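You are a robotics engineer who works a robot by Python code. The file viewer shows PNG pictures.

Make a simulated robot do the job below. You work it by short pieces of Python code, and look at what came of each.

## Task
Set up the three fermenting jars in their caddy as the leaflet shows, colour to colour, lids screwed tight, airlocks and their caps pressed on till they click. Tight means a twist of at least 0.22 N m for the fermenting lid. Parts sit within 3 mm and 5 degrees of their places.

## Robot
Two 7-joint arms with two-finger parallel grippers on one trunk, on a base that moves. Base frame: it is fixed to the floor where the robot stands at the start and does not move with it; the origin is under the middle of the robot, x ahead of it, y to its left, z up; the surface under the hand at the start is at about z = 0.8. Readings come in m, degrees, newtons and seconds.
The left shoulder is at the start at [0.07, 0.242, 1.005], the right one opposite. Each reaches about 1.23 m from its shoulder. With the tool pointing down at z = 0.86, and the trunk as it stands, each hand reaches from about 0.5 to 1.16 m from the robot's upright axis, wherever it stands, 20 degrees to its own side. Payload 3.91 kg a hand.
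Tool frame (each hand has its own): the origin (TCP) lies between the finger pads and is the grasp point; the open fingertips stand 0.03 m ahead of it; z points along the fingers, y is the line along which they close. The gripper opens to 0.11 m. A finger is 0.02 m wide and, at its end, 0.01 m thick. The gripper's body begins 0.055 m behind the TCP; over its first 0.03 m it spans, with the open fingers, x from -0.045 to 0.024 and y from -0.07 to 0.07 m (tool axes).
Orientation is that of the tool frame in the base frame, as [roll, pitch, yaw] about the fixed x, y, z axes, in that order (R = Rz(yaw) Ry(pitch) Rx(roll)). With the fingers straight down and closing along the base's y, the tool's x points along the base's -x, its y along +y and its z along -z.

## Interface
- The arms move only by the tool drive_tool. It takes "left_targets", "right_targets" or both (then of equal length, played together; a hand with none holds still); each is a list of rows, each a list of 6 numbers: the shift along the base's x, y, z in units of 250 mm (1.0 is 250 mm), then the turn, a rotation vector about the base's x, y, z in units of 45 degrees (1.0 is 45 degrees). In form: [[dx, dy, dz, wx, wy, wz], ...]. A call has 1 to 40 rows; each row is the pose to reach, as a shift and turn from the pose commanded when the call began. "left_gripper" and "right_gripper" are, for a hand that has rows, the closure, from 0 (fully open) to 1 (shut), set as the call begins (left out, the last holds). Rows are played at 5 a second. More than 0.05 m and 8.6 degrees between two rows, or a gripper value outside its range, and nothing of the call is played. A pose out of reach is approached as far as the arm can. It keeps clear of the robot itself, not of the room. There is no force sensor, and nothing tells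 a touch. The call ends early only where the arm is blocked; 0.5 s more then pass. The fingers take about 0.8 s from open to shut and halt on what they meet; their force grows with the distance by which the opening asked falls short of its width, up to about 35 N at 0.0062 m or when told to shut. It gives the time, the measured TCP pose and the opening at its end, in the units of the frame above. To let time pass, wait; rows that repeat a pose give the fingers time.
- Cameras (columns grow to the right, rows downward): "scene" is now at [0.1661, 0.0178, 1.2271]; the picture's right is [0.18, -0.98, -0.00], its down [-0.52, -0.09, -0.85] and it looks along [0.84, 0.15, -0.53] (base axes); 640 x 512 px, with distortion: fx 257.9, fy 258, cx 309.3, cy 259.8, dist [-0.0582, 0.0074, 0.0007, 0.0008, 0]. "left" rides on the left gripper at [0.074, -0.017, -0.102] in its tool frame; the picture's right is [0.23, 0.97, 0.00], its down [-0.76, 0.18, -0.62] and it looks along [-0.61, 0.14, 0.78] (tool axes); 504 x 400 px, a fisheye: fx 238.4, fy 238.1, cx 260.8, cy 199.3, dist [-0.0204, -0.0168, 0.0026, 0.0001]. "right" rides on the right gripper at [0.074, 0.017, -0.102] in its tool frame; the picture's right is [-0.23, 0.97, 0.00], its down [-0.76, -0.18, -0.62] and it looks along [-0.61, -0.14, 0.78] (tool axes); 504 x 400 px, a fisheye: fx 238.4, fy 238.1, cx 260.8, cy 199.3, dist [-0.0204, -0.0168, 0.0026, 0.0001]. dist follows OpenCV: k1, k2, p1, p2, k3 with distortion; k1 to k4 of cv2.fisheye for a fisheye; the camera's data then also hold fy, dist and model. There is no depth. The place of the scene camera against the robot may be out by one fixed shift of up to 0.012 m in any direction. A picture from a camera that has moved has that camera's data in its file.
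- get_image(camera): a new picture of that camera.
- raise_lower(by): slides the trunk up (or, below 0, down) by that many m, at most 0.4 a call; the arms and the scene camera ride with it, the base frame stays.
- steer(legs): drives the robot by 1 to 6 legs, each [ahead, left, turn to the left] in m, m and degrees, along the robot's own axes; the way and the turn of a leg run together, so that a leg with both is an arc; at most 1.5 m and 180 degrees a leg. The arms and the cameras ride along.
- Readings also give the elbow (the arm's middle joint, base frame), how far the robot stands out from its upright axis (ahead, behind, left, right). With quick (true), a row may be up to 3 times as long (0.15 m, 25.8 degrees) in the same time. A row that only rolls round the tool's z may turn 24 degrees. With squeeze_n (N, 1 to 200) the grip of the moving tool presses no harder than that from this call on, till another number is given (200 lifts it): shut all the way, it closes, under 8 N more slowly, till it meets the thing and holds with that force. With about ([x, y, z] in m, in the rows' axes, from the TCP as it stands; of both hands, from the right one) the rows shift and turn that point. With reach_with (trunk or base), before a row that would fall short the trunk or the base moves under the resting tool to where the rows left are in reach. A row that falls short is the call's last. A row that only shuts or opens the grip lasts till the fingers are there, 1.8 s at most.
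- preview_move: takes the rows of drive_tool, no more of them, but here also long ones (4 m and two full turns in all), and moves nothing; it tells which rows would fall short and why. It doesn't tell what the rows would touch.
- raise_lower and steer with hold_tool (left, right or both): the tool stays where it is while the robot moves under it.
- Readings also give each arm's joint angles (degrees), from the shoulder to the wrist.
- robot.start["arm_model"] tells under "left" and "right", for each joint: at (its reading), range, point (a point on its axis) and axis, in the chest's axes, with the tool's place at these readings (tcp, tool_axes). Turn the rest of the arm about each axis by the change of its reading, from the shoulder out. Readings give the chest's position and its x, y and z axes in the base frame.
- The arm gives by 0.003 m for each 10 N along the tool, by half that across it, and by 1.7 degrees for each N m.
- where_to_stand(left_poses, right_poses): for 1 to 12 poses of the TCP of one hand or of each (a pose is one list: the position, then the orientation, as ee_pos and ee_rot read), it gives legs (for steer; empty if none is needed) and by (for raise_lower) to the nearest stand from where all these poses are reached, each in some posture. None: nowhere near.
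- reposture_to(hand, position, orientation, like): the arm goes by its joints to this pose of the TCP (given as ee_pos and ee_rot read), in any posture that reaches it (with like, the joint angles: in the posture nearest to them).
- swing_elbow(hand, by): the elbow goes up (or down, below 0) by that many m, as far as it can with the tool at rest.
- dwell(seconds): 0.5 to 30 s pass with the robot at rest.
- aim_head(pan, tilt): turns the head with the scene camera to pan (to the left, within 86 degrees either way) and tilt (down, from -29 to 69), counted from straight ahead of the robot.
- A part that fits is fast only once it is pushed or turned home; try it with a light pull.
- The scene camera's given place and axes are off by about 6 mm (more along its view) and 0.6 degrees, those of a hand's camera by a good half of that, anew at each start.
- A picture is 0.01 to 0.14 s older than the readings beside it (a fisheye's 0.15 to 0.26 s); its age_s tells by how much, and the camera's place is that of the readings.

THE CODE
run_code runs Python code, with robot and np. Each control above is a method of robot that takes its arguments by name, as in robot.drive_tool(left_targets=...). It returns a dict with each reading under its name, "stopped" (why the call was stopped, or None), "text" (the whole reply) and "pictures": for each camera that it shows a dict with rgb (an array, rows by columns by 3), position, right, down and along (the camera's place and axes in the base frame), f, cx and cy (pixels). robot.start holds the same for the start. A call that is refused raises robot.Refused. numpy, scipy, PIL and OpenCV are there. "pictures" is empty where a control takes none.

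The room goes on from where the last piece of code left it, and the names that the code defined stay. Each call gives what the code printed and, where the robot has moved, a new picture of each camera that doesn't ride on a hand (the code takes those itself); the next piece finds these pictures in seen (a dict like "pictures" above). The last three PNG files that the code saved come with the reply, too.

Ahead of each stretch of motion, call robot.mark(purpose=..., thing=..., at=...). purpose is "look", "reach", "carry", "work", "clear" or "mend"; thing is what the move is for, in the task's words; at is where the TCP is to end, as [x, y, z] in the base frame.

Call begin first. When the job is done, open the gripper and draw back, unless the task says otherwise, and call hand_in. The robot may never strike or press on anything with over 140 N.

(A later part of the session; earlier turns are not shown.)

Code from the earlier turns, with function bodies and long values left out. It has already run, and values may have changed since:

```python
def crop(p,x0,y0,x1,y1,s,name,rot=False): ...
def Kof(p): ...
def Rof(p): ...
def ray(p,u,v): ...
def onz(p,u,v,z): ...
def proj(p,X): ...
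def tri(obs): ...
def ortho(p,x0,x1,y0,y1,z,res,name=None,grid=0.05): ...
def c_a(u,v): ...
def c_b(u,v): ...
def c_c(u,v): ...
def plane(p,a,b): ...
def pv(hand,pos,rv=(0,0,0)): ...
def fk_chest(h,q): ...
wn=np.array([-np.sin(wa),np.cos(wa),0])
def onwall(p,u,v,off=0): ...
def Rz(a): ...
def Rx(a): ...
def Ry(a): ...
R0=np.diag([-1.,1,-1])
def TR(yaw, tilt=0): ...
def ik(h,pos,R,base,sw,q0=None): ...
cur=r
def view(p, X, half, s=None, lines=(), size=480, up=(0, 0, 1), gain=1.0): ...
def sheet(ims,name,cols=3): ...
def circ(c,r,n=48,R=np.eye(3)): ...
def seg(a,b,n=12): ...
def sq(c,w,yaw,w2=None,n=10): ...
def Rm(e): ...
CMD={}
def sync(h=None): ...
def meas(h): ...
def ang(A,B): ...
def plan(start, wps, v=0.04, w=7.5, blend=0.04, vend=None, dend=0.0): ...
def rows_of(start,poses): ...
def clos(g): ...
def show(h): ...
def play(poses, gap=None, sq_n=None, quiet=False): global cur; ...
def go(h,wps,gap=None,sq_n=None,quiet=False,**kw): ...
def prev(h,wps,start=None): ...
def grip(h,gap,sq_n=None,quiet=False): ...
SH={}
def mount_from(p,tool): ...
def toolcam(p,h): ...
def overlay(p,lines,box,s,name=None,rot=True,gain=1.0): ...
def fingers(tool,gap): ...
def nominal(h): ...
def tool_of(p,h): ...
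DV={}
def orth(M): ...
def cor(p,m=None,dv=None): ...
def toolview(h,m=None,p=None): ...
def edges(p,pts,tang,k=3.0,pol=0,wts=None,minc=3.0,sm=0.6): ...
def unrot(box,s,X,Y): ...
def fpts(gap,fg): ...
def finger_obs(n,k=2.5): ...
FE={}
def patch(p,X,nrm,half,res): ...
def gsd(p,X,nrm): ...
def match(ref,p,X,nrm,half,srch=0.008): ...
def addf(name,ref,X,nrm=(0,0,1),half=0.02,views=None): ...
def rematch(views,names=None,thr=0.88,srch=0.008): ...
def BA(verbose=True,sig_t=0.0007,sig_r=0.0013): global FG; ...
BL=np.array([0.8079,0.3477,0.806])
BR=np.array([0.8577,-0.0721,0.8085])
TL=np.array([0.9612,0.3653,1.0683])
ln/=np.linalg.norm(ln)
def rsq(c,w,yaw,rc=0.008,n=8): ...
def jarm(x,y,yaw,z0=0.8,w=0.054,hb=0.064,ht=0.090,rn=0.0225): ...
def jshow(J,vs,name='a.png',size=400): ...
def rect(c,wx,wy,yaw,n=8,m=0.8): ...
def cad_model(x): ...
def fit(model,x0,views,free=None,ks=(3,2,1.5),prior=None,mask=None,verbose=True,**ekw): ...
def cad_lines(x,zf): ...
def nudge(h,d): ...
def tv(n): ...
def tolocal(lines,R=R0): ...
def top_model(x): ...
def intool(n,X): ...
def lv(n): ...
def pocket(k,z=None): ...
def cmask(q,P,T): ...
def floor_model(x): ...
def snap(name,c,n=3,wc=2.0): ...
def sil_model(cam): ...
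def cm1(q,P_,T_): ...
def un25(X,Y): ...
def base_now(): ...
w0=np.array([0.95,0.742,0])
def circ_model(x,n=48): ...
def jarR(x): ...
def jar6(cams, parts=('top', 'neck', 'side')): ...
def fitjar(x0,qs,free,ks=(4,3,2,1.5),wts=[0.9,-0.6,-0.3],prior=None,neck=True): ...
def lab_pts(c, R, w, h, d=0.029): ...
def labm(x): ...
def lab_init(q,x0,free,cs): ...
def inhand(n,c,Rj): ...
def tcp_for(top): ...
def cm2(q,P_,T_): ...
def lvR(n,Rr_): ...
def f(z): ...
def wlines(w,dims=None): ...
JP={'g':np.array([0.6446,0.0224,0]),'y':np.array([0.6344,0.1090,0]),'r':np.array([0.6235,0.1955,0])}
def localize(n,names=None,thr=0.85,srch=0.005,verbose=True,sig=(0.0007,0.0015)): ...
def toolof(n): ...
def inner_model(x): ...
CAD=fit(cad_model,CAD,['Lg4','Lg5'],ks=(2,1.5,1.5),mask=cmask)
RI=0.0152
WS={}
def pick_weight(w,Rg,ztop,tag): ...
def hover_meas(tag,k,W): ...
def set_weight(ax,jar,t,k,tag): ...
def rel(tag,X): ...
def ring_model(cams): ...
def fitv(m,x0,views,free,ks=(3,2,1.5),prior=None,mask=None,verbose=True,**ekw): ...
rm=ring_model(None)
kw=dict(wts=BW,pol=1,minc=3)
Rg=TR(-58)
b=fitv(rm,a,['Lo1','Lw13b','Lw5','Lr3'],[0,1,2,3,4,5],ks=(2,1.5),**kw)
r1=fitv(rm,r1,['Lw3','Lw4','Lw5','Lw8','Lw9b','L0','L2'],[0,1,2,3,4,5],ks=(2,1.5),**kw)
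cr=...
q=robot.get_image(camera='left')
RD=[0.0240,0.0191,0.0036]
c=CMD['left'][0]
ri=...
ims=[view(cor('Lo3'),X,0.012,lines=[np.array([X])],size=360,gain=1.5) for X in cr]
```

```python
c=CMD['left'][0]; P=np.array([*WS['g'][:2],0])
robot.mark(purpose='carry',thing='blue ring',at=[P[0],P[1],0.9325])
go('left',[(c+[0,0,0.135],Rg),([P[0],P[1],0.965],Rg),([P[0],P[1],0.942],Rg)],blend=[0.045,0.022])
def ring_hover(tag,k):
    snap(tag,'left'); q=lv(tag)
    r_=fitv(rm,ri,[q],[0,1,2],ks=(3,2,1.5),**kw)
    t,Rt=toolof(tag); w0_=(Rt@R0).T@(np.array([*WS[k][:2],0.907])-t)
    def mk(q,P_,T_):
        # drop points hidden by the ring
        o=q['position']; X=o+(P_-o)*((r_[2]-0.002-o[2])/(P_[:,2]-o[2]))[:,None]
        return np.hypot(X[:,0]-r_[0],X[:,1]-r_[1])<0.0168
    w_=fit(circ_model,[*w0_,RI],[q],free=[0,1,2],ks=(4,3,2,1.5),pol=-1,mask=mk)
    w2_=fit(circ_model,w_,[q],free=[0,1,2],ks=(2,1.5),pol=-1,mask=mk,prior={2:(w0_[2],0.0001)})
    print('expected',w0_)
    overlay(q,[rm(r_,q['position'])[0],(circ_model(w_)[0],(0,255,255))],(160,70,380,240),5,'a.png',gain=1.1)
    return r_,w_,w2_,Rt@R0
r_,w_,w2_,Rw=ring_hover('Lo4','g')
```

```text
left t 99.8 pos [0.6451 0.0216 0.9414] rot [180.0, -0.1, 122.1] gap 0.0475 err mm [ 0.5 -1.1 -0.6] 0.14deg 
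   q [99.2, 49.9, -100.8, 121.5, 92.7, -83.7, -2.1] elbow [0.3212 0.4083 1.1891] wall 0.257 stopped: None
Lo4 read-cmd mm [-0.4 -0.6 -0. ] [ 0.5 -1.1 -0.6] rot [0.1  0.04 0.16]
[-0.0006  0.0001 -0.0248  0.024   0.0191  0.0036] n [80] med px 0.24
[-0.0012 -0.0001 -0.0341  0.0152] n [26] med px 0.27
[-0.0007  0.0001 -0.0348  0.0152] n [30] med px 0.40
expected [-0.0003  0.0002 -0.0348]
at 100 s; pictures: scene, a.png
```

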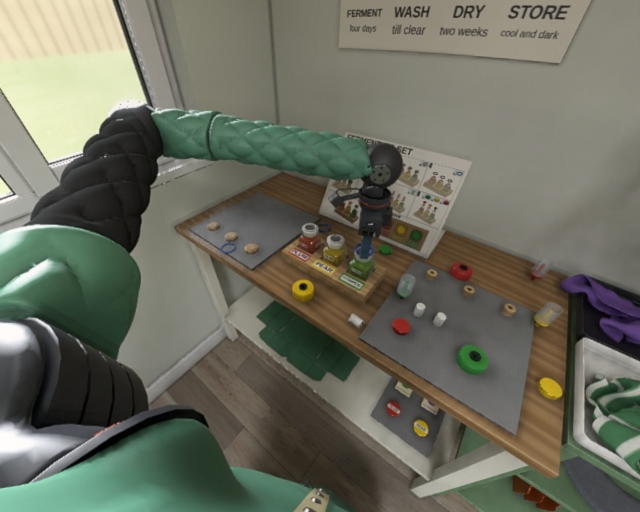

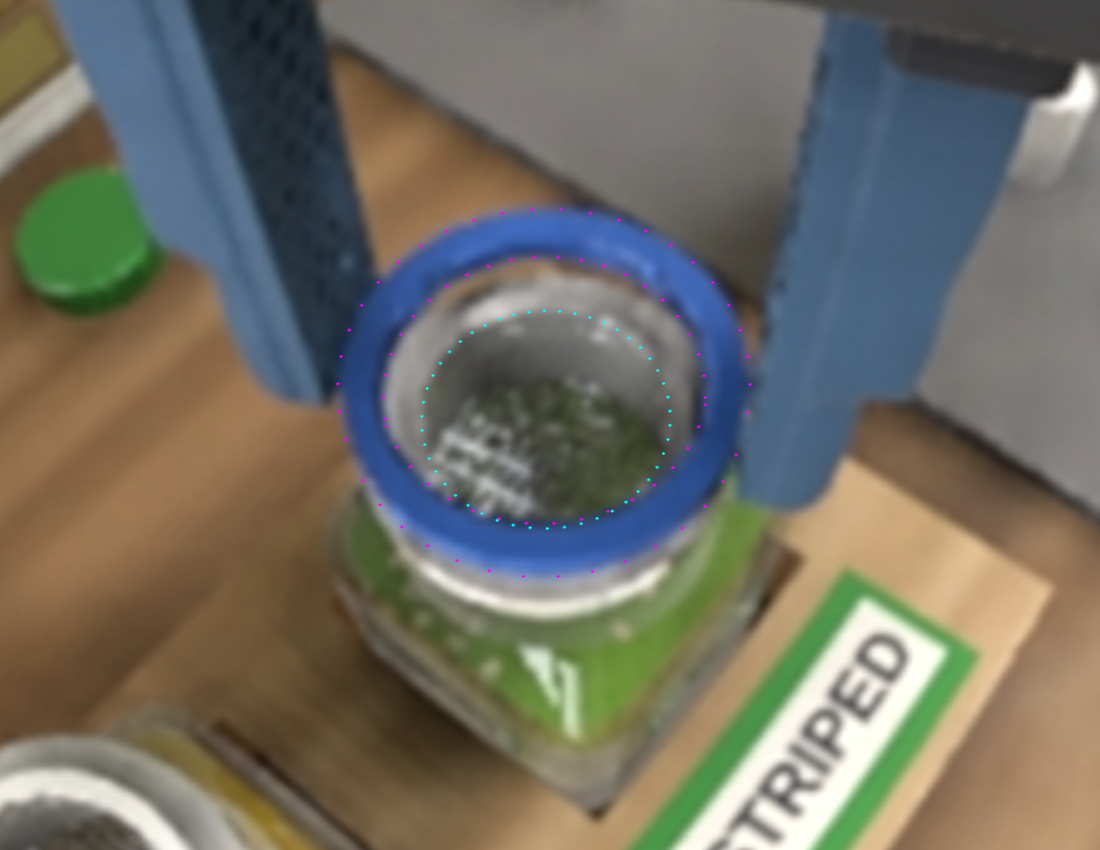

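```python
def set_ring(d,k,tag):
    c,Rc=CMD['left']; dd=Rw@np.array([d[0],d[1],0]); dd[2]=0
    go('left',[(c+dd+[0,0,-0.002],Rc),(c+dd+[0,0,d[2]],Rc)],blend=0.002,v=0.004,vend=0.003,quiet=True)
    robot.mark(purpose='clear',thing='blue ring',at=list(CMD['left'][0]+[0,0,0.03]))
    grip('left',0.058)
    snap(tag,'left'); q=lv(tag)
    a=fitv(rm,ri,[q],[0,1,2],ks=(3,2,1.5),**kw)
    b=fit(circ_model,[a[0],a[1],a[2],RI],[q],free=[0,1,2],ks=(3,2,1.5),pol=-1)
    overlay(q,[rm(a,q['position'])[0],(circ_model(b)[0],(0,255,255))],(160,70,380,240),5,'a.png',gain=1.1)
set_ring([-0.0005,-0.0002,-0.0092],'g','Lo5')
```

```text
left t 101.5 pos [0.6442 0.0226 0.9327] rot [-180.0, -0.3, 122.2] gap 0.0572 err mm [-0.  -0.4 -0.1] 0.36deg 
   q [98.6, 49.8, -101.1, 121.4, 91.9, -83.3, -2.0] elbow [0.3263 0.4071 1.1866] wall 0.259 stopped: None
Lo5 read-cmd mm [ 0.3 -0.6  1.2] [-0.  -0.4 -0.1] rot [0.22 0.16 0.21]
[ 0.0001  0.0005 -0.0233  0.024   0.0191  0.0036] n [67] med px 0.31
[ 0.0001  0.0003 -0.0232  0.0152] n [47] med px 0.12
at 102 s; pictures: scene, a.png
```

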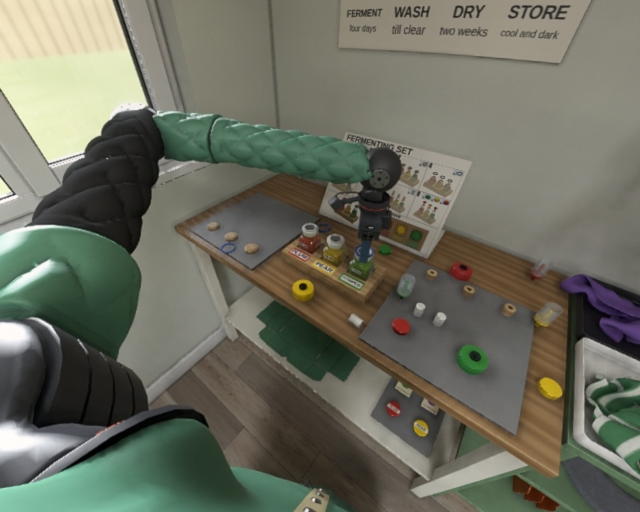

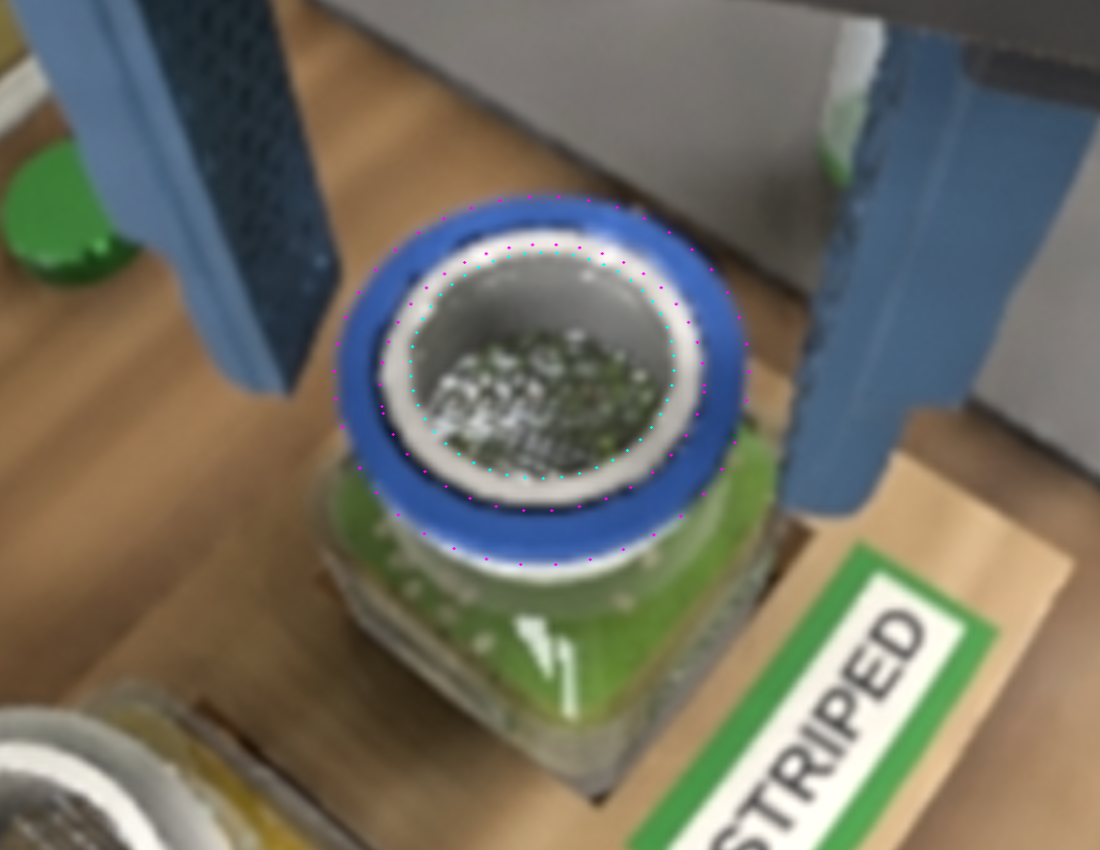

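```python
def pick_ring(tag):
    grip('left',0.0,sq_n=10); snap(tag,'left')
    a=fitv(rm,np.r_[0,0,-0.026,RD],[lv(tag)],[0,1,2],ks=(4,3,2,1.5),**kw)
    assert 0.045<cur['left_finger_gap']<0.049 and abs(a[0])<0.004 and a[2]>-0.0285
    return a
c=CMD['left'][0]; X=np.array([0.7593,0.2640,0])
robot.mark(purpose='reach',thing='blue ring',at=[X[0],X[1],0.8295])
go('left',[(c+[0,0,0.035],Rg),(X+[0,0,0.955],Rg),(X+[0,0,0.8293],Rg)],blend=[0.02,0.07],vend=0.005)
ri=pick_ring('Lo6')
c=CMD['left'][0]; P=np.array([0.6342,0.1092,0])-Rz(-58)@[ri[0],ri[1],0]
robot.mark(purpose='carry',thing='blue ring',at=[P[0],P[1],0.9325])
go('left',[(c+[0,0,0.135],Rg),([P[0],P[1],0.965],Rg),([P[0],P[1],0.9435],Rg)],blend=[0.045,0.022])
r_,w_,w2_,Rw=ring_hover('Lo7','y')
```

```text
left t 104.6 pos [0.759  0.2654 0.831 ] rot [-180.0, -0.2, 122.2] gap 0.0572 err mm [-0.3  1.4  1.7] 0.28deg 
   q [90.1, 54.3, -102.3, 93.7, 88.8, -77.6, -33.4] elbow [0.2911 0.4272 1.1356] wall 0.235 stopped: None
left t 106.0 pos [0.7587 0.2651 0.831 ] rot [-179.9, 0.2, 122.2] gap 0.0471 err mm [-0.6  1.1  1.7] 0.30deg 
   q [91.6, 54.3, -103.9, 93.9, 89.9, -76.9, -33.5] elbow [0.2881 0.4294 1.139 ] wall 0.232 stopped: None
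Lo6 read-cmd mm [-0.5  0.6  1.4] [-0.6  1.1  1.7] rot [-0.19  0.03  0.2 ]
[-0.0004  0.0004 -0.0257  0.024   0.0191  0.0036] n [80] med px 0.23
left t 108.5 pos [0.6344 0.1076 0.9414] rot [-179.9, 0.2, 122.2] gap 0.0466 err mm [ 0.3 -1.1 -2.1] 0.30deg 
   q [98.8, 58.0, -100.8, 120.3, 92.0, -84.5, -11.3] elbow [0.254  0.442  1.1821] wall 0.215 stopped: None
Lo7 read-cmd mm [ 0.2 -0.5 -0.9] [ 0.3 -1.1 -2.1] rot [-0.18  0.05  0.24]
[-0.0007  0.0002 -0.0256  0.024   0.0191  0.0036] n [80] med px 0.28
[ 0.0016  0.0014 -0.0414  0.0152] n [32] med px 0.21
[ 0.0014  0.0014 -0.0412  0.0152] n [32] med px 0.24
expected [-0.001   0.0001 -0.0358]
at 109 s; pictures: scene, a.png
```

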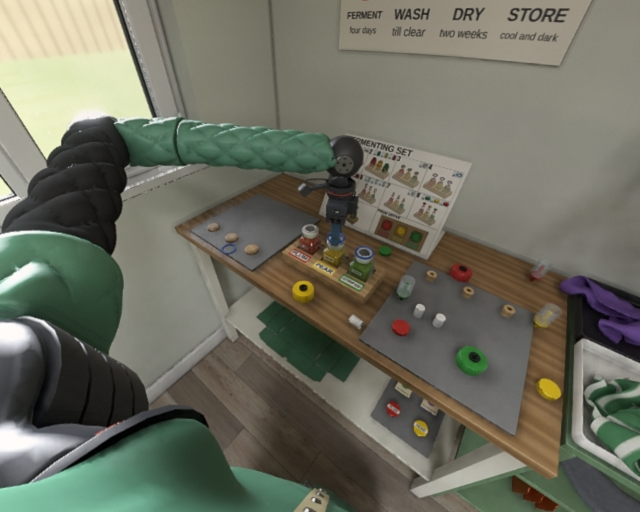

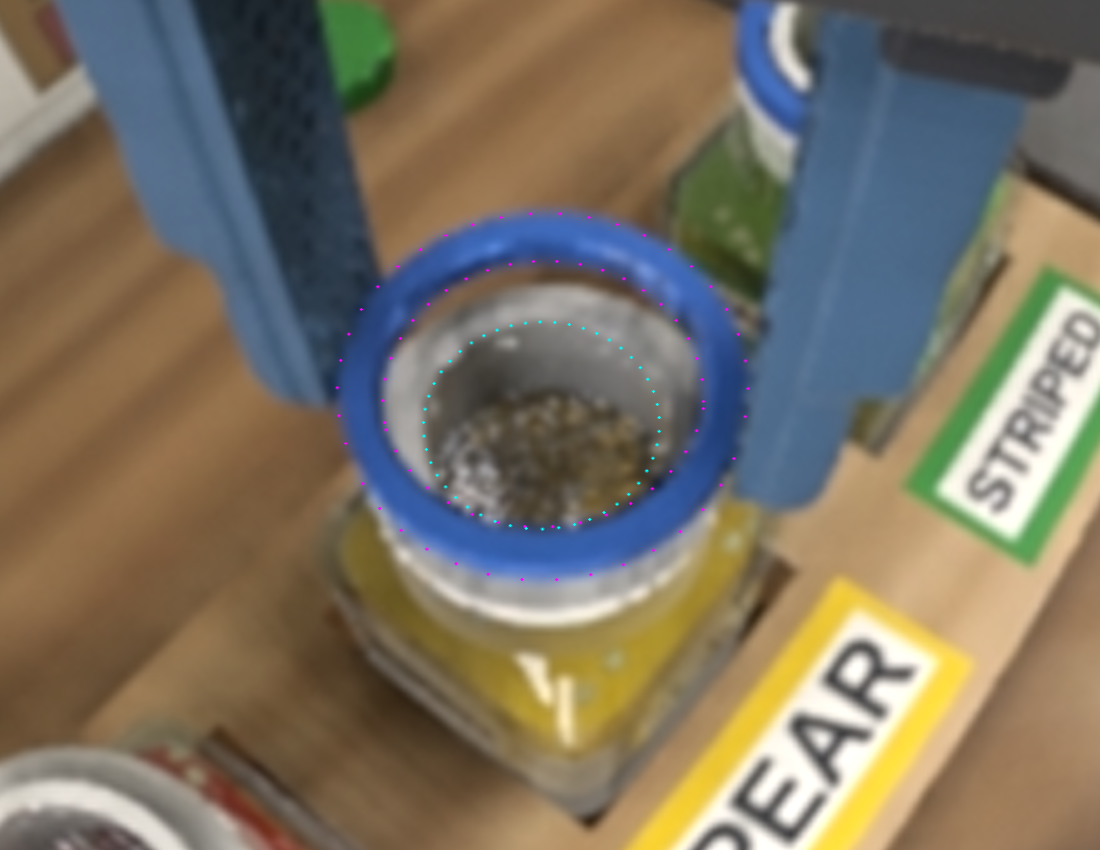

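```python
for tag,k in (('Lo4','g'),('Lo5','g'),('Lo7','y')):
    localize(tag,['cl','lab'],sig=(0.0012,0.0015)); t,Rt=toolof(tag); Rw=Rt@R0
    print(t,'weight in hand frame',Rw.T@(np.array([*WS[k][:2],0.9072])-t),Rw.T@(np.array([*JP[k][:2],0.9072])-t))
```

```text
Lo4 ['lab30', 'lab31', 'cly0', 'clg0', 'clg1', 'clg2', 'clg3'] dv [0.2 0.9 0.9] [ 0.01 -0.    0.01] rms px 0.11
[0.6449 0.0233 0.9427] weight in hand frame [ 0.0004 -0.0005 -0.0355] [ 0.0006 -0.0007 -0.0355]
Lo5 ['lab30', 'lab31', 'cly0', 'clg0', 'clg1', 'clg2', 'clg3'] dv [ 0.3  0.8 -1.7] [ 0.02 -0.    0.02] rms px 0.10
[0.6446 0.0236 0.9313] weight in hand frame [ 0.0009 -0.0004 -0.0241] [ 0.0011 -0.0006 -0.0241]
Lo7 ['lab20', 'lab21', 'lab30', 'lab31', 'clr0', 'cly0', 'cly1', 'cly2', 'cly3', 'clg0', 'clg1', 'clg2', 'clg3'] dv [-0.   0.9  1.4] [0.02 0.   0.03] rms px 0.08
[0.6342 0.1093 0.9441] weight in hand frame [-0.0002 -0.0004 -0.0369] [ 0.0003  0.0004 -0.0369]
at 109 s; pictures: none, as the robot has not moved
```

```python
set_ring([0.0,0.0,-0.0098],'y','Lo8')
r3=fitv(rm,np.r_[0.4532,0.3989,0.811,RD],['Lw10','Lw11'],[0,1,2],ks=(3,2,1.5),**kw)
ortho(cor('Lw10'),0.39,0.56,0.3,0.56,0.812,0.0003,'b.png',grid=0.02)
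```

```text
left t 110.1 pos [0.6334 0.1093 0.9345] rot [-179.9, 0.2, 122.2] gap 0.0577 err mm [-0.7  0.6  0.8] 0.30deg 
   q [98.1, 58.0, -101.0, 120.3, 91.2, -84.0, -11.2] elbow [0.255  0.4421 1.1797] wall 0.215 stopped: None
Lo8 read-cmd mm [-1.4 -1.  -0. ] [-0.7  0.6  0.8] rot [-0.16  0.01  0.22]
[-0.0009  0.0015 -0.0247  0.024   0.0191  0.0036] n [68] med px 0.25
[-0.0007  0.0019 -0.0257  0.0152] n [48] med px 0.19
[0.4519 0.3986 0.8108 0.024  0.0191 0.0036] n [80, 79] med px 0.60
at 110 s; pictures: scene, a.png, b.png
```

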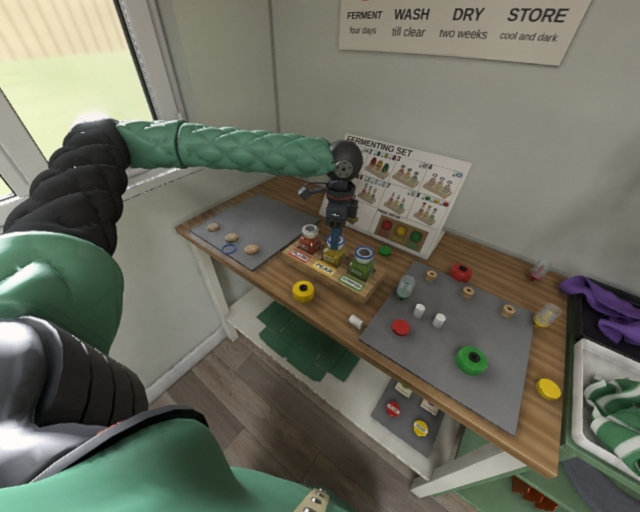

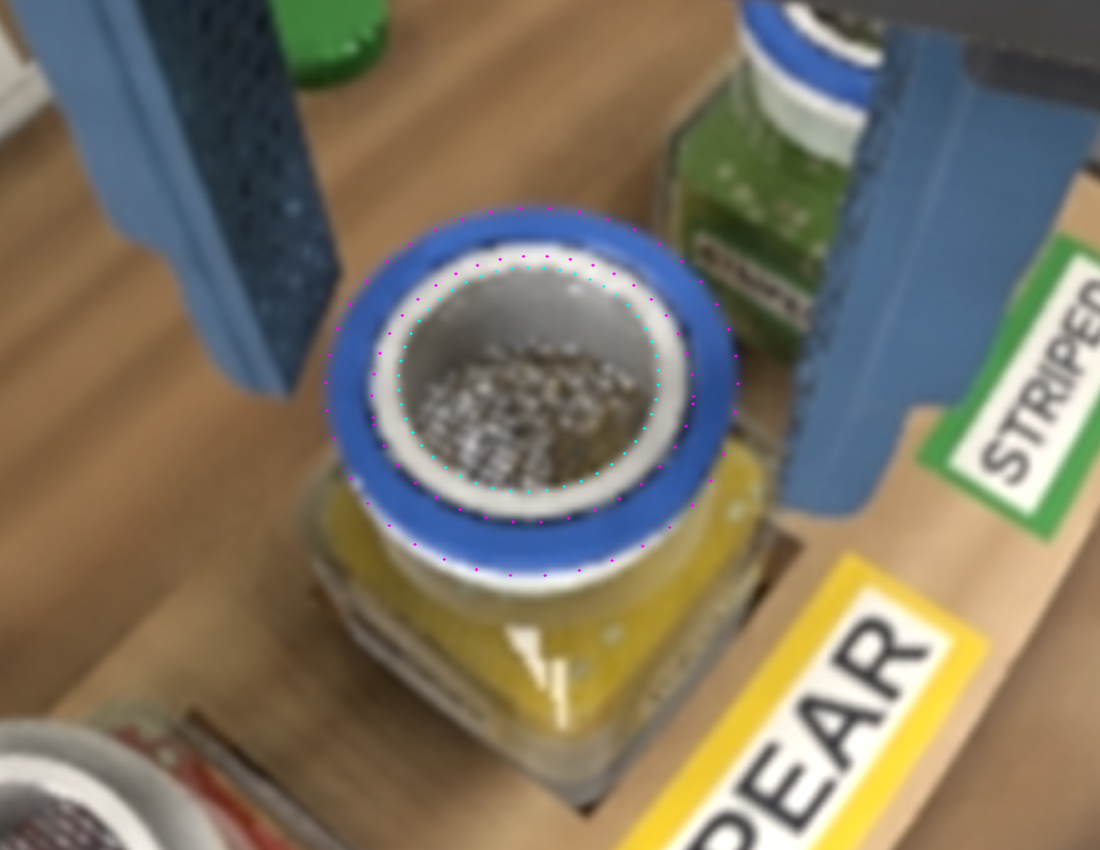

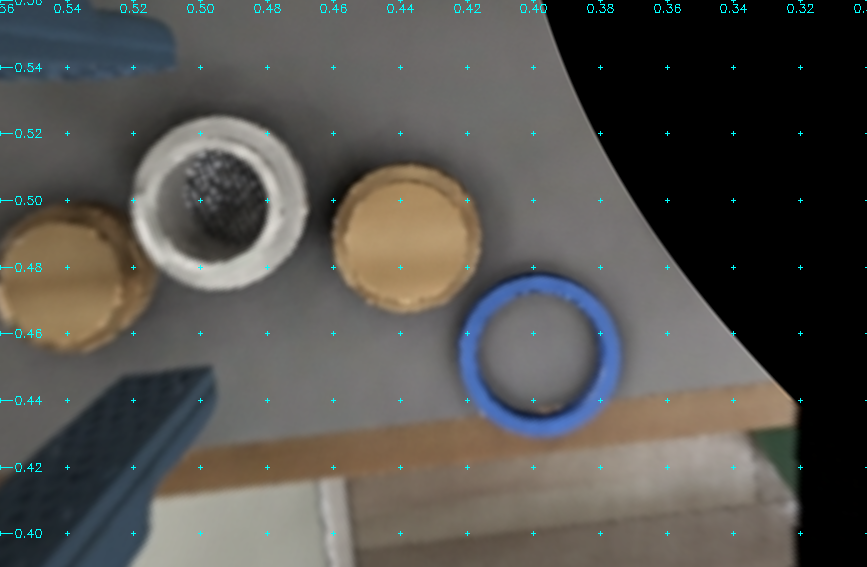

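```python
c=CMD['left'][0]; X=np.array([0.4528,0.3985,0]); R3=TR(15)
robot.mark(purpose='reach',thing='blue ring',at=[X[0],X[1],0.837])
wp=[(c+[0,0,0.04],Rg),(X+[0.01,-0.01,0.96],R3),(X+[0,0,0.8368],R3)]
prev('left',wp)
go('left',wp,blend=[0.02,0.07],vend=0.005)
ri=pick_ring('Lo9')
c=CMD['left'][0]; R=TR(7); P=np.array([0.6221,0.1956,0])-Rz(7)@[ri[0],ri[1],0]
robot.mark(purpose='carry',thing='blue ring',at=[P[0],P[1],0.933])
go('left',[(c+[0,0,0.128],R3),([P[0],P[1],0.965],R),([P[0],P[1],0.9435],R)],blend=[0.07,0.022])
r_,w_,w2_,Rw=ring_hover('Lo10','r')
localize('Lo10',['cl','lab'],sig=(0.0012,0.0015)); t,Rt=toolof('Lo10'); Rw=Rt@R0
print(t,'weight in hand frame',Rw.T@(np.array([*WS['r'][:2],0.9072])-t))
```

```text
every row is in reach
left t 113.9 pos [0.4501 0.3969 0.8377] rot [-180.0, 0.1, -165.1] gap 0.0575 err mm [-2.7 -1.6  0.9] 0.14deg 
   q [91.6, 90.1, -104.0, 117.3, 84.0, -78.7, 27.5] elbow [-0.0418  0.4667  1.1314] wall 0.156 stopped: None
left t 115.3 pos [0.4502 0.3971 0.8377] rot [-180.0, 0.0, -165.1] gap 0.047 err mm [-2.6 -1.4  0.9] 0.10deg 
   q [91.6, 90.0, -103.9, 117.2, 84.1, -78.8, 27.5] elbow [-0.0418  0.4667  1.1314] wall 0.156 stopped: None
Lo9 read-cmd mm [-2.1 -0.1  1.7] [-2.6 -1.4  0.9] rot [-0.01  0.02 -0.04]
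[ 0.0016  0.     -0.0243  0.024   0.0191  0.0036] n [79] med px 0.31
left t 118.2 pos [0.6194 0.1961 0.9428] rot [180.0, -0.1, -173.0] gap 0.047 err mm [-1.1  0.7 -0.7] 0.10deg 
   q [100.5, 65.1, -102.3, 117.7, 92.2, -85.3, 43.9] elbow [0.1889 0.461  1.1766] wall 0.189 stopped: None
Lo10 read-cmd mm [-0.1 -0.2 -0.9] [-1.1  0.7 -0.7] rot [0.05 0.14 0.03]
[ 0.002   0.0004 -0.0248  0.024   0.0191  0.0036] n [79] med px 0.20
[ 0.     -0.0007 -0.0344  0.0152] n [24] med px 0.21
[ 0.0011 -0.0003 -0.0361  0.0152] n [26] med px 0.25
expected [ 0.0019 -0.0001 -0.0361]
Lo10 ['lab2', 'lab10', 'lab20', 'lab21', 'lab30', 'lab31', 'clr0', 'clr1', 'clr2', 'clr3', 'cly0', 'cly1', 'cly2', 'cly3', 'clg0', 'clg1', 'clg2', 'clg3'] dv [ 0.8 -0.2  0.4] [ 0.04 -0.01  0.33] rms px 0.19
[0.6208 0.1957 0.9435] weight in hand frame [ 0.0012 -0.0002 -0.0363]
at 118 s; pictures: scene, a.png
```

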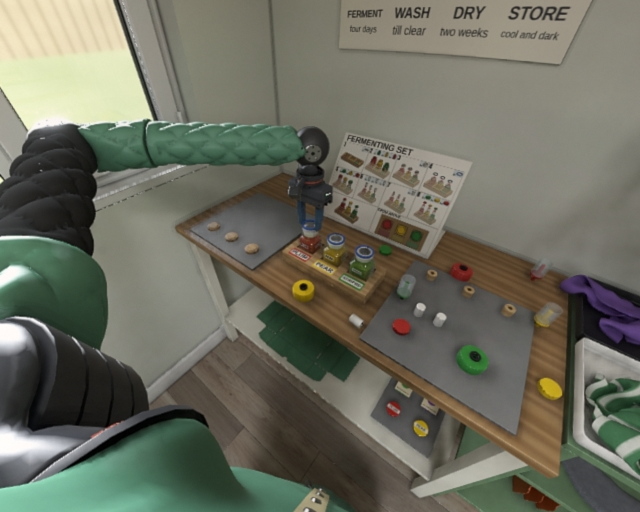

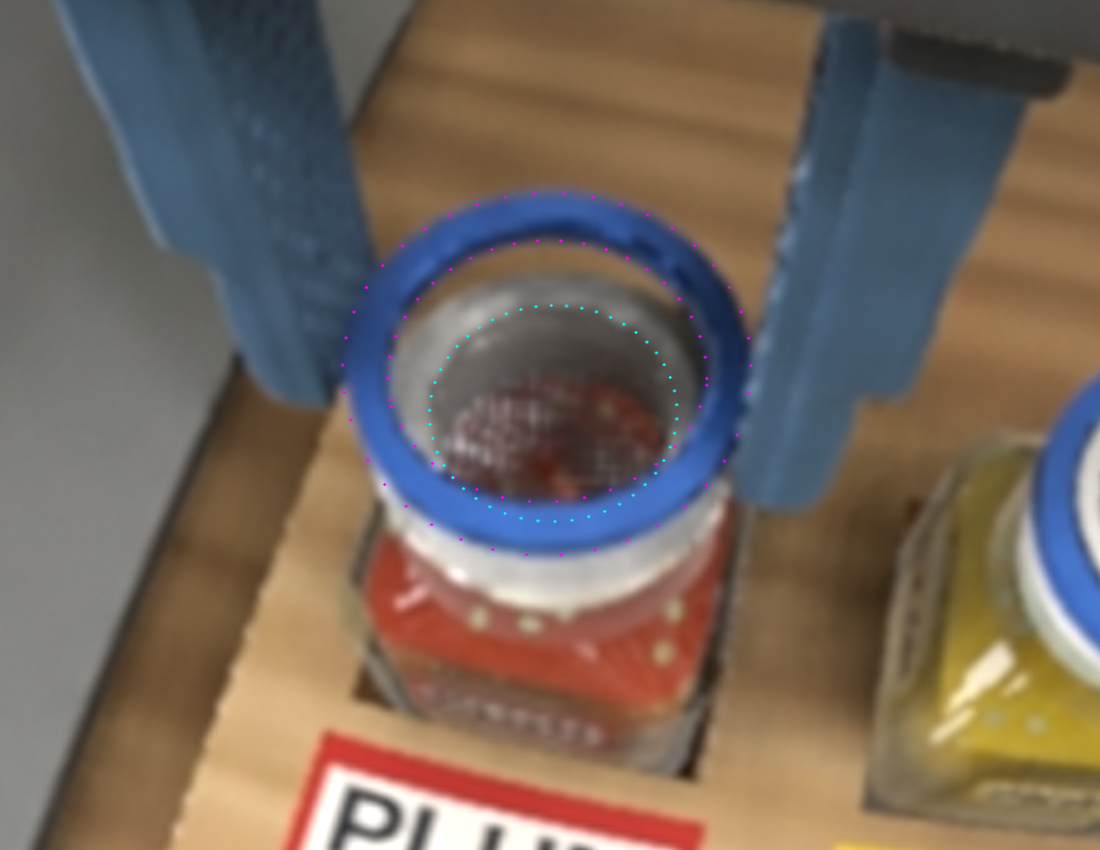

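```python
set_ring([-0.0008,-0.0005,-0.0098],'r','Lo11')
localize('Lo11',['cl','lab'],sig=(0.0012,0.0015))
def lidl(x,r=0.029,h=0.025,hg=0.003,rg=0.0095):
    return [circ(x[:3],r),(circ(np.array(x[:3])-[0,0,h],r),(0,255,255)),(circ(np.array(x[:3])+[0,0,hg],rg,24),(255,0,0))]
LY=np.array([0.5009,0.0998,0.823]); LG=np.array([0.6125,-0.2988,0.831]); LR=np.array([0.869,-0.1757,0.826])
sheet([view(cor(v),x-[0,0,0.01],0.045,lines=lidl(x),size=360,gain=1.1) for x,v in [(LY,'Lg4'),(LY,'Lg5'),(LY,'S0'),(LY,'S2'),(LG,'S0'),(LG,'S2'),(LR,'R0'),(LR,'S2')]],'b.png',4)
```

```text
left t 119.6 pos [0.6191 0.1959 0.9336] rot [180.0, -0.2, -173.0] gap 0.058 err mm [-0.7  1.1 -0.1] 0.20deg 
   q [99.7, 65.1, -102.5, 117.7, 91.6, -84.7, 43.9] elbow [0.1911 0.461  1.1741] wall 0.189 stopped: None
Lo11 read-cmd mm [-0.4 -0.3  0.1] [-0.7  1.1 -0.1] rot [-0.03  0.19  0.01]
[ 0.0021  0.0002 -0.0253  0.024   0.0191  0.0036] n [67] med px 0.19
[ 0.0022 -0.     -0.026   0.0152] n [48] med px 0.19
Lo11 ['lab2', 'lab10', 'lab20', 'lab21', 'lab30', 'lab31', 'clr0', 'clr1', 'clr2', 'clr3', 'cly0', 'cly1', 'cly2', 'cly3', 'clg0', 'clg1', 'clg2', 'clg3'] dv [ 0.1  0.6 -0.7] [ 0.1   0.01 -0.1 ] rms px 0.20
at 120 s; pictures: scene, a.png, b.png
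```

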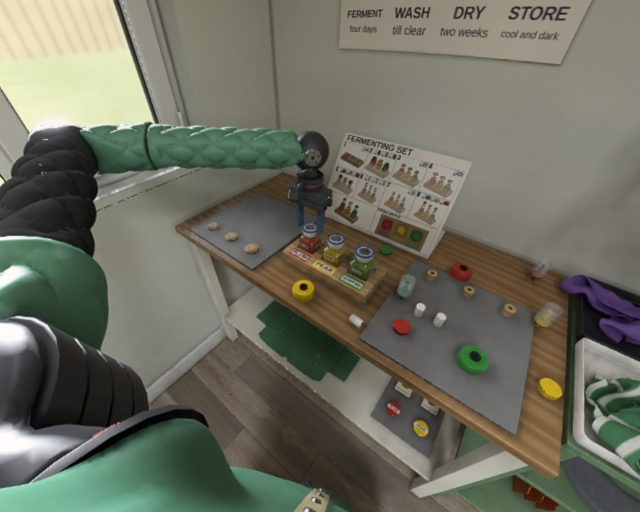

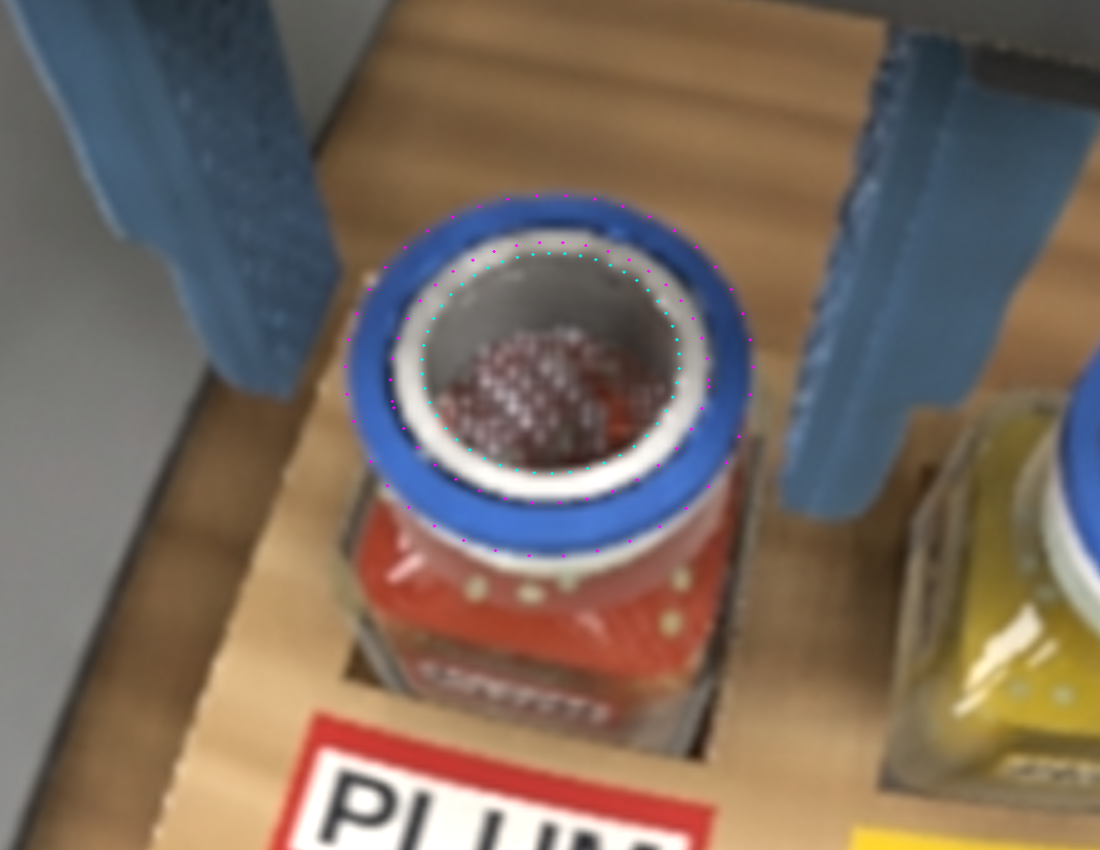

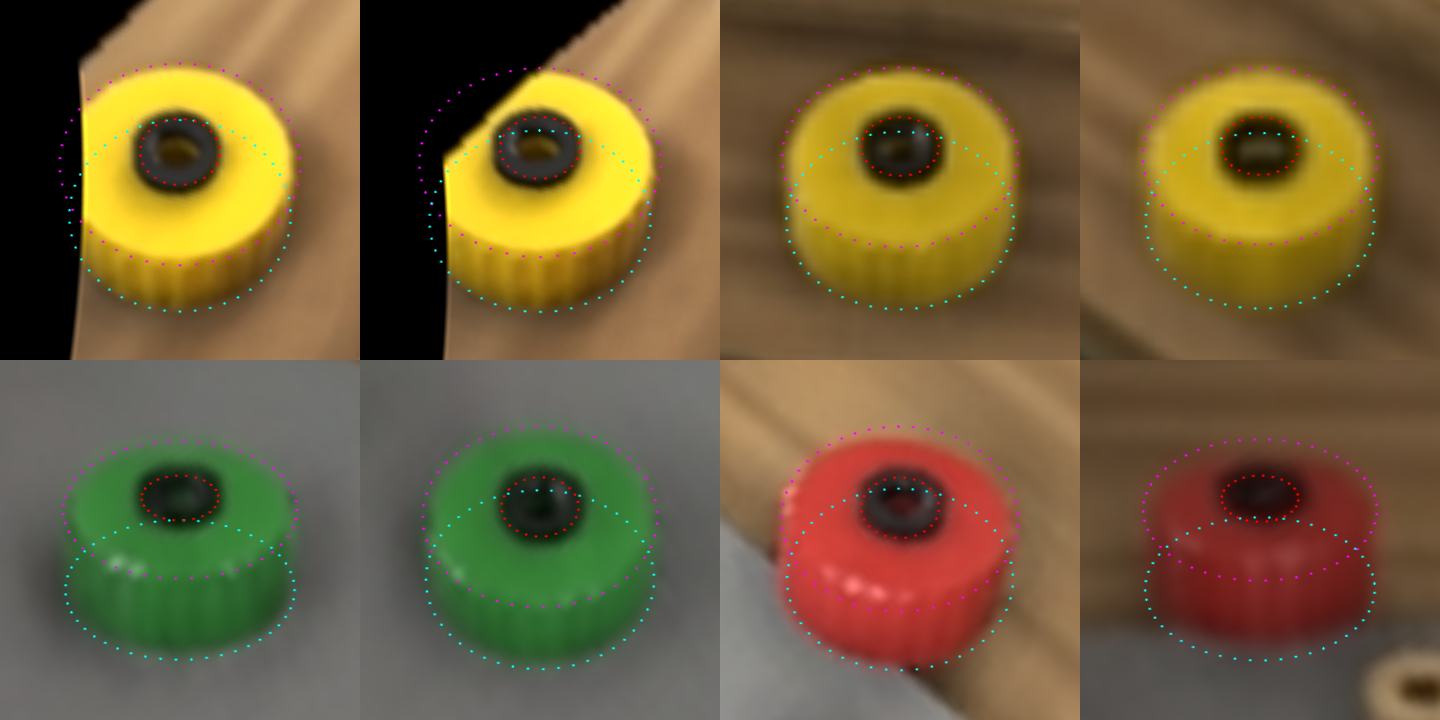

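```python
def out_model(x):
    c=np.array([CAD[0],CAD[1],CAD[3]]); R=Rz(CAD[2]); P=[];T=[]
    for t in np.linspace(-0.12,0.12,12): P+=[[x[0],t,0],[x[1],t,0]]; T+=[[0,-1,0],[0,1,0]]
    for t in np.linspace(-0.065,0.04,10): P+=[[t,x[2],0],[t,-x[2],0]]; T+=[[-1,0,0],[1,0,0]]
    return c+np.array(P)@R.T,np.array(T,float)@R.T
OUT=fit(out_model,[-0.076,0.048,0.143],['Lg4','Ly3','Lw3','S0'],ks=(3,2,1.5))
Rh=TR(-38,50); tipc=pocket('r')+Rz(CAD[2])@[-0.034,0.021,0.0077]; H=tipc-Rh[:,2]*0.0297
for s in (1,-1):
    for dy in (0.029,0.039): print(Rz(-CAD[2])@(H+Rh@[0.01,s*dy,0.0297]-pocket('r')))
print('cam',H+Rh@[0.074,-0.017,-0.102])
q,e,el,sw=ik('left',H,Rh,base_now(),8,cur['left_joint angles']); print(q.round(),e,el,(w0-el)@wn)
prev('left',[(CMD['left'][0]+[0,0,0.03],R),(H-Rh[:,2]*0.04+[0,0,0.03],Rh),(H,Rh)])
for nm,pp,RR in [('glid',LG+[0,0,0.009],TR(45)),('G',pocket('g',0.925),TR(70)),('Y',pocket('y',0.925),TR(70)),('R',pocket('r',0.925),TR(70)),('ylid',LY+[0,0,.009],TR(70)),('rlid',LR+[0,0,.009],TR(7))]:
    q,e,el,sw=ik('right',pp,RR,base_now(),5); print(nm,q.round(),round(e,4),el)
sync('right')
prev('right',[(LG+[0,0,0.06],TR(45)),(LG+[0,0,0.009],TR(45)),(pocket('g',0.96),TR(70))])
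```

```text
[-0.072   0.0481  0.14  ] n [39, 36, 35, 41] med px 0.19
[-0.0181  0.0461  0.    ]
[-0.011   0.0532  0.    ]
[-0.059  0.005  0.   ]
[-0.0661 -0.0021  0.    ]
cam [0.4598 0.29   0.874 ]
[ 71.  86. -88. 123. 103. -29. -30.] 2.1415521959888924e-13 [-0.0035  0.4732  1.1133] 0.1539886234315523
every row is in reach
glid [  87.   47. -101.  132. -100.   81. -124.] 0.0 [ 0.6683 -0.7894  1.1124]
G [  92.   12.  -95.  102.  -89.   85. -146.] 0.0 [ 0.7302 -0.4706  1.1565]
Y [  92.    3.  -95.   92.  -88.   85. -147.] 0.0 [ 0.7134 -0.3846  1.1538]
R [  92.   -6.  -94.   80.  -88.   86. -149.] 0.0 [ 0.682  -0.3006  1.1503]
ylid [  87.   -1. -100.  102.  -95.   81. -132.] 0.0 [ 0.7018 -0.3511  1.105 ]
rlid [  87.   31.  -98.   92.  -93.   81. -110.] 0.0 [ 0.7208 -0.6467  1.1069]
every row is in reach
at 120 s; pictures: scene
```

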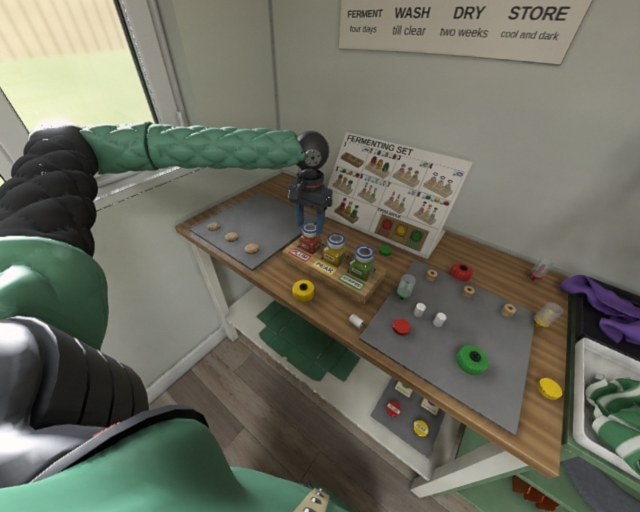

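```python
tipc=pocket('r')+Rz(CAD[2])@[-0.040,0.018,0.0077]; H=tipc-Rh[:,2]*0.0297
c=CMD['left'][0]
robot.mark(purpose='reach',thing='caddy',at=list(H))
go('left',[(c+[0,0,0.04],R),(H+[-0.012,0.012,0.075],TR(-35,42)),(H+[0,0,0.02],Rh),(H-[0,0,0.0025],Rh)],blend=[0.02,0.03,0.012],vend=0.004,dend=0.005)
snap('Lh1','left'); overlay(cor('Lh1'),[out_model(OUT)[0]],(60,0,460,280),3.3,'a.png',gain=1.2)
```

```text
left t 123.1 pos [0.5631 0.2236 0.8664] rot [180.0, 50.5, 141.9] gap 0.058 err mm [-0.6  1.3  3.8] 0.51deg 
   q [85.7, 87.0, -103.6, 124.5, 103.2, -27.7, -30.7] elbow [-0.0158  0.4733  1.1236] wall 0.152 stopped: None
Lh1 read-cmd mm [-0.2  0.2  2.8] [-0.6  1.3  3.8] rot [-0.28 -0.39 -0.01]
at 123 s; pictures: scene, a.png
```

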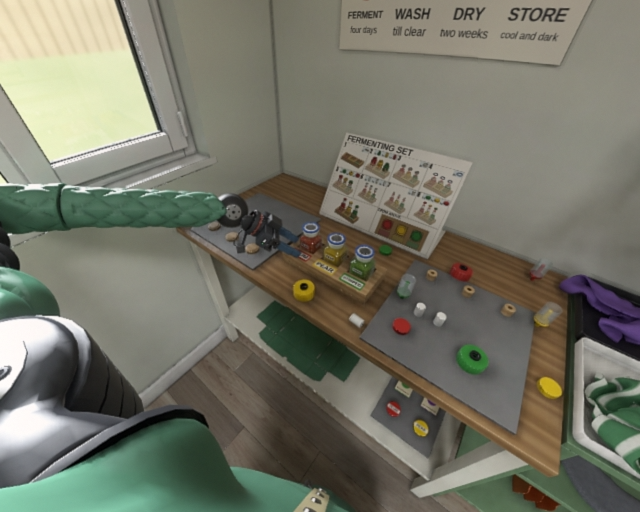

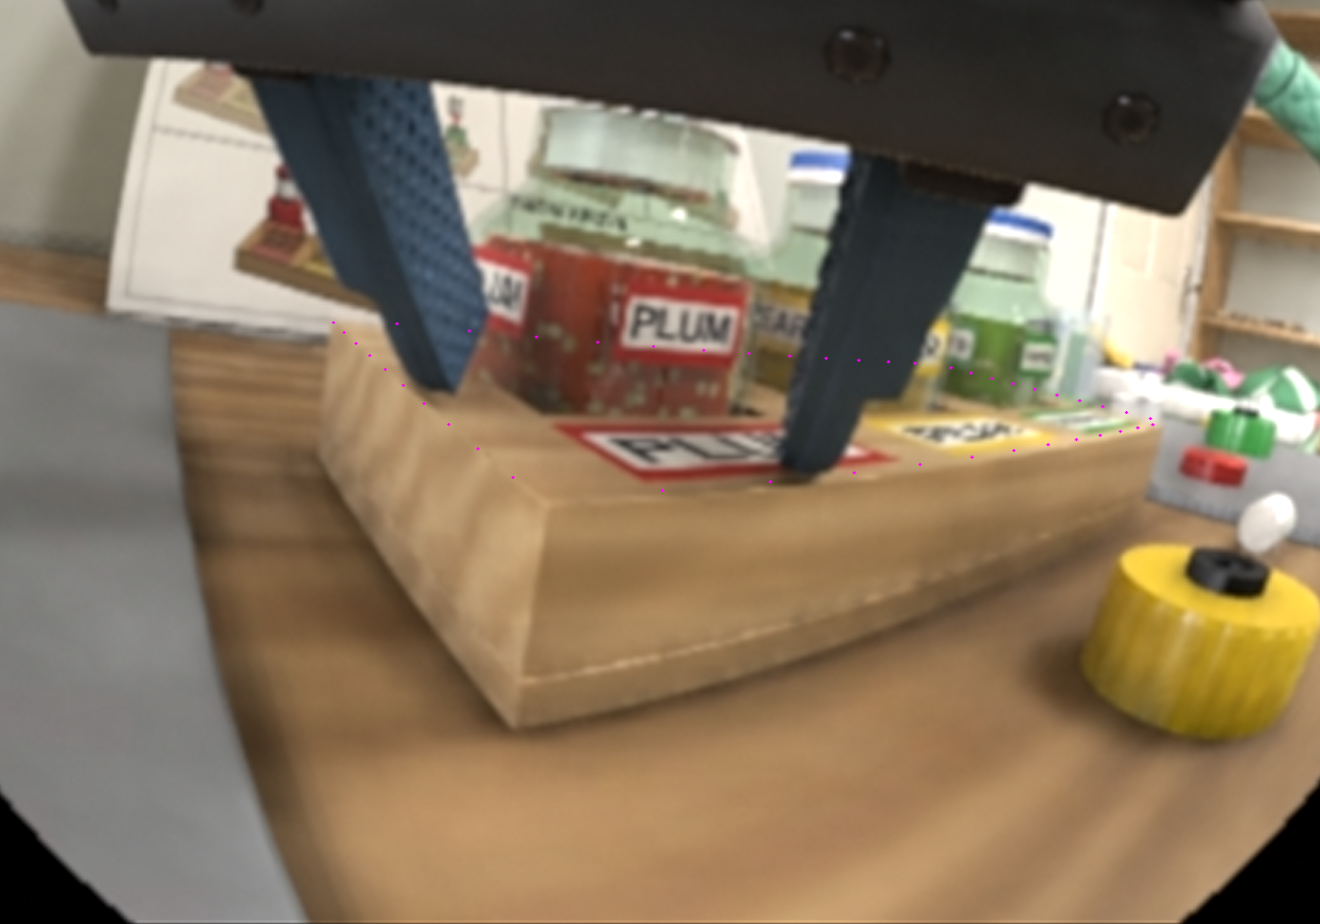

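```python
Rg=TR(50)
robot.mark(purpose='reach',thing='green fermenting lid',at=[LG[0],LG[1],0.84])
go('right',[(LG+[0.02,-0.015,0.14],TR(45)),(LG+[0,0,0.062],Rg)],gap=0.075,blend=0.06)
snap('Rg1','right'); SH['Rg1']['gap']=0.075
overlay(cor('Rg1'),lidl(LG,r=0.0285,h=0.024,rg=0.011)+[(fingers(toolof('Rg1'),0.075),(255,0,0))],(20,0,504,300),3,'a.png',gain=1.0)
```

```text
right t 127.0 pos [ 0.6131 -0.2973  0.8966] rot [179.9, -0.3, -130.1] gap 0.0749 err mm [0.6 1.5 3.6] 0.33deg 
   q [82.2, 48.2, -88.4, 133.8, -96.8, 90.5, -129.4] elbow [ 0.6628 -0.799   1.0897] wall 1.496 stopped: None
Rg1 read-cmd mm [1.8 0.9 0.6] [0.6 1.5 3.6] rot [-0.12  0.26 -0.04]
at 127 s; pictures: scene, a.png
```

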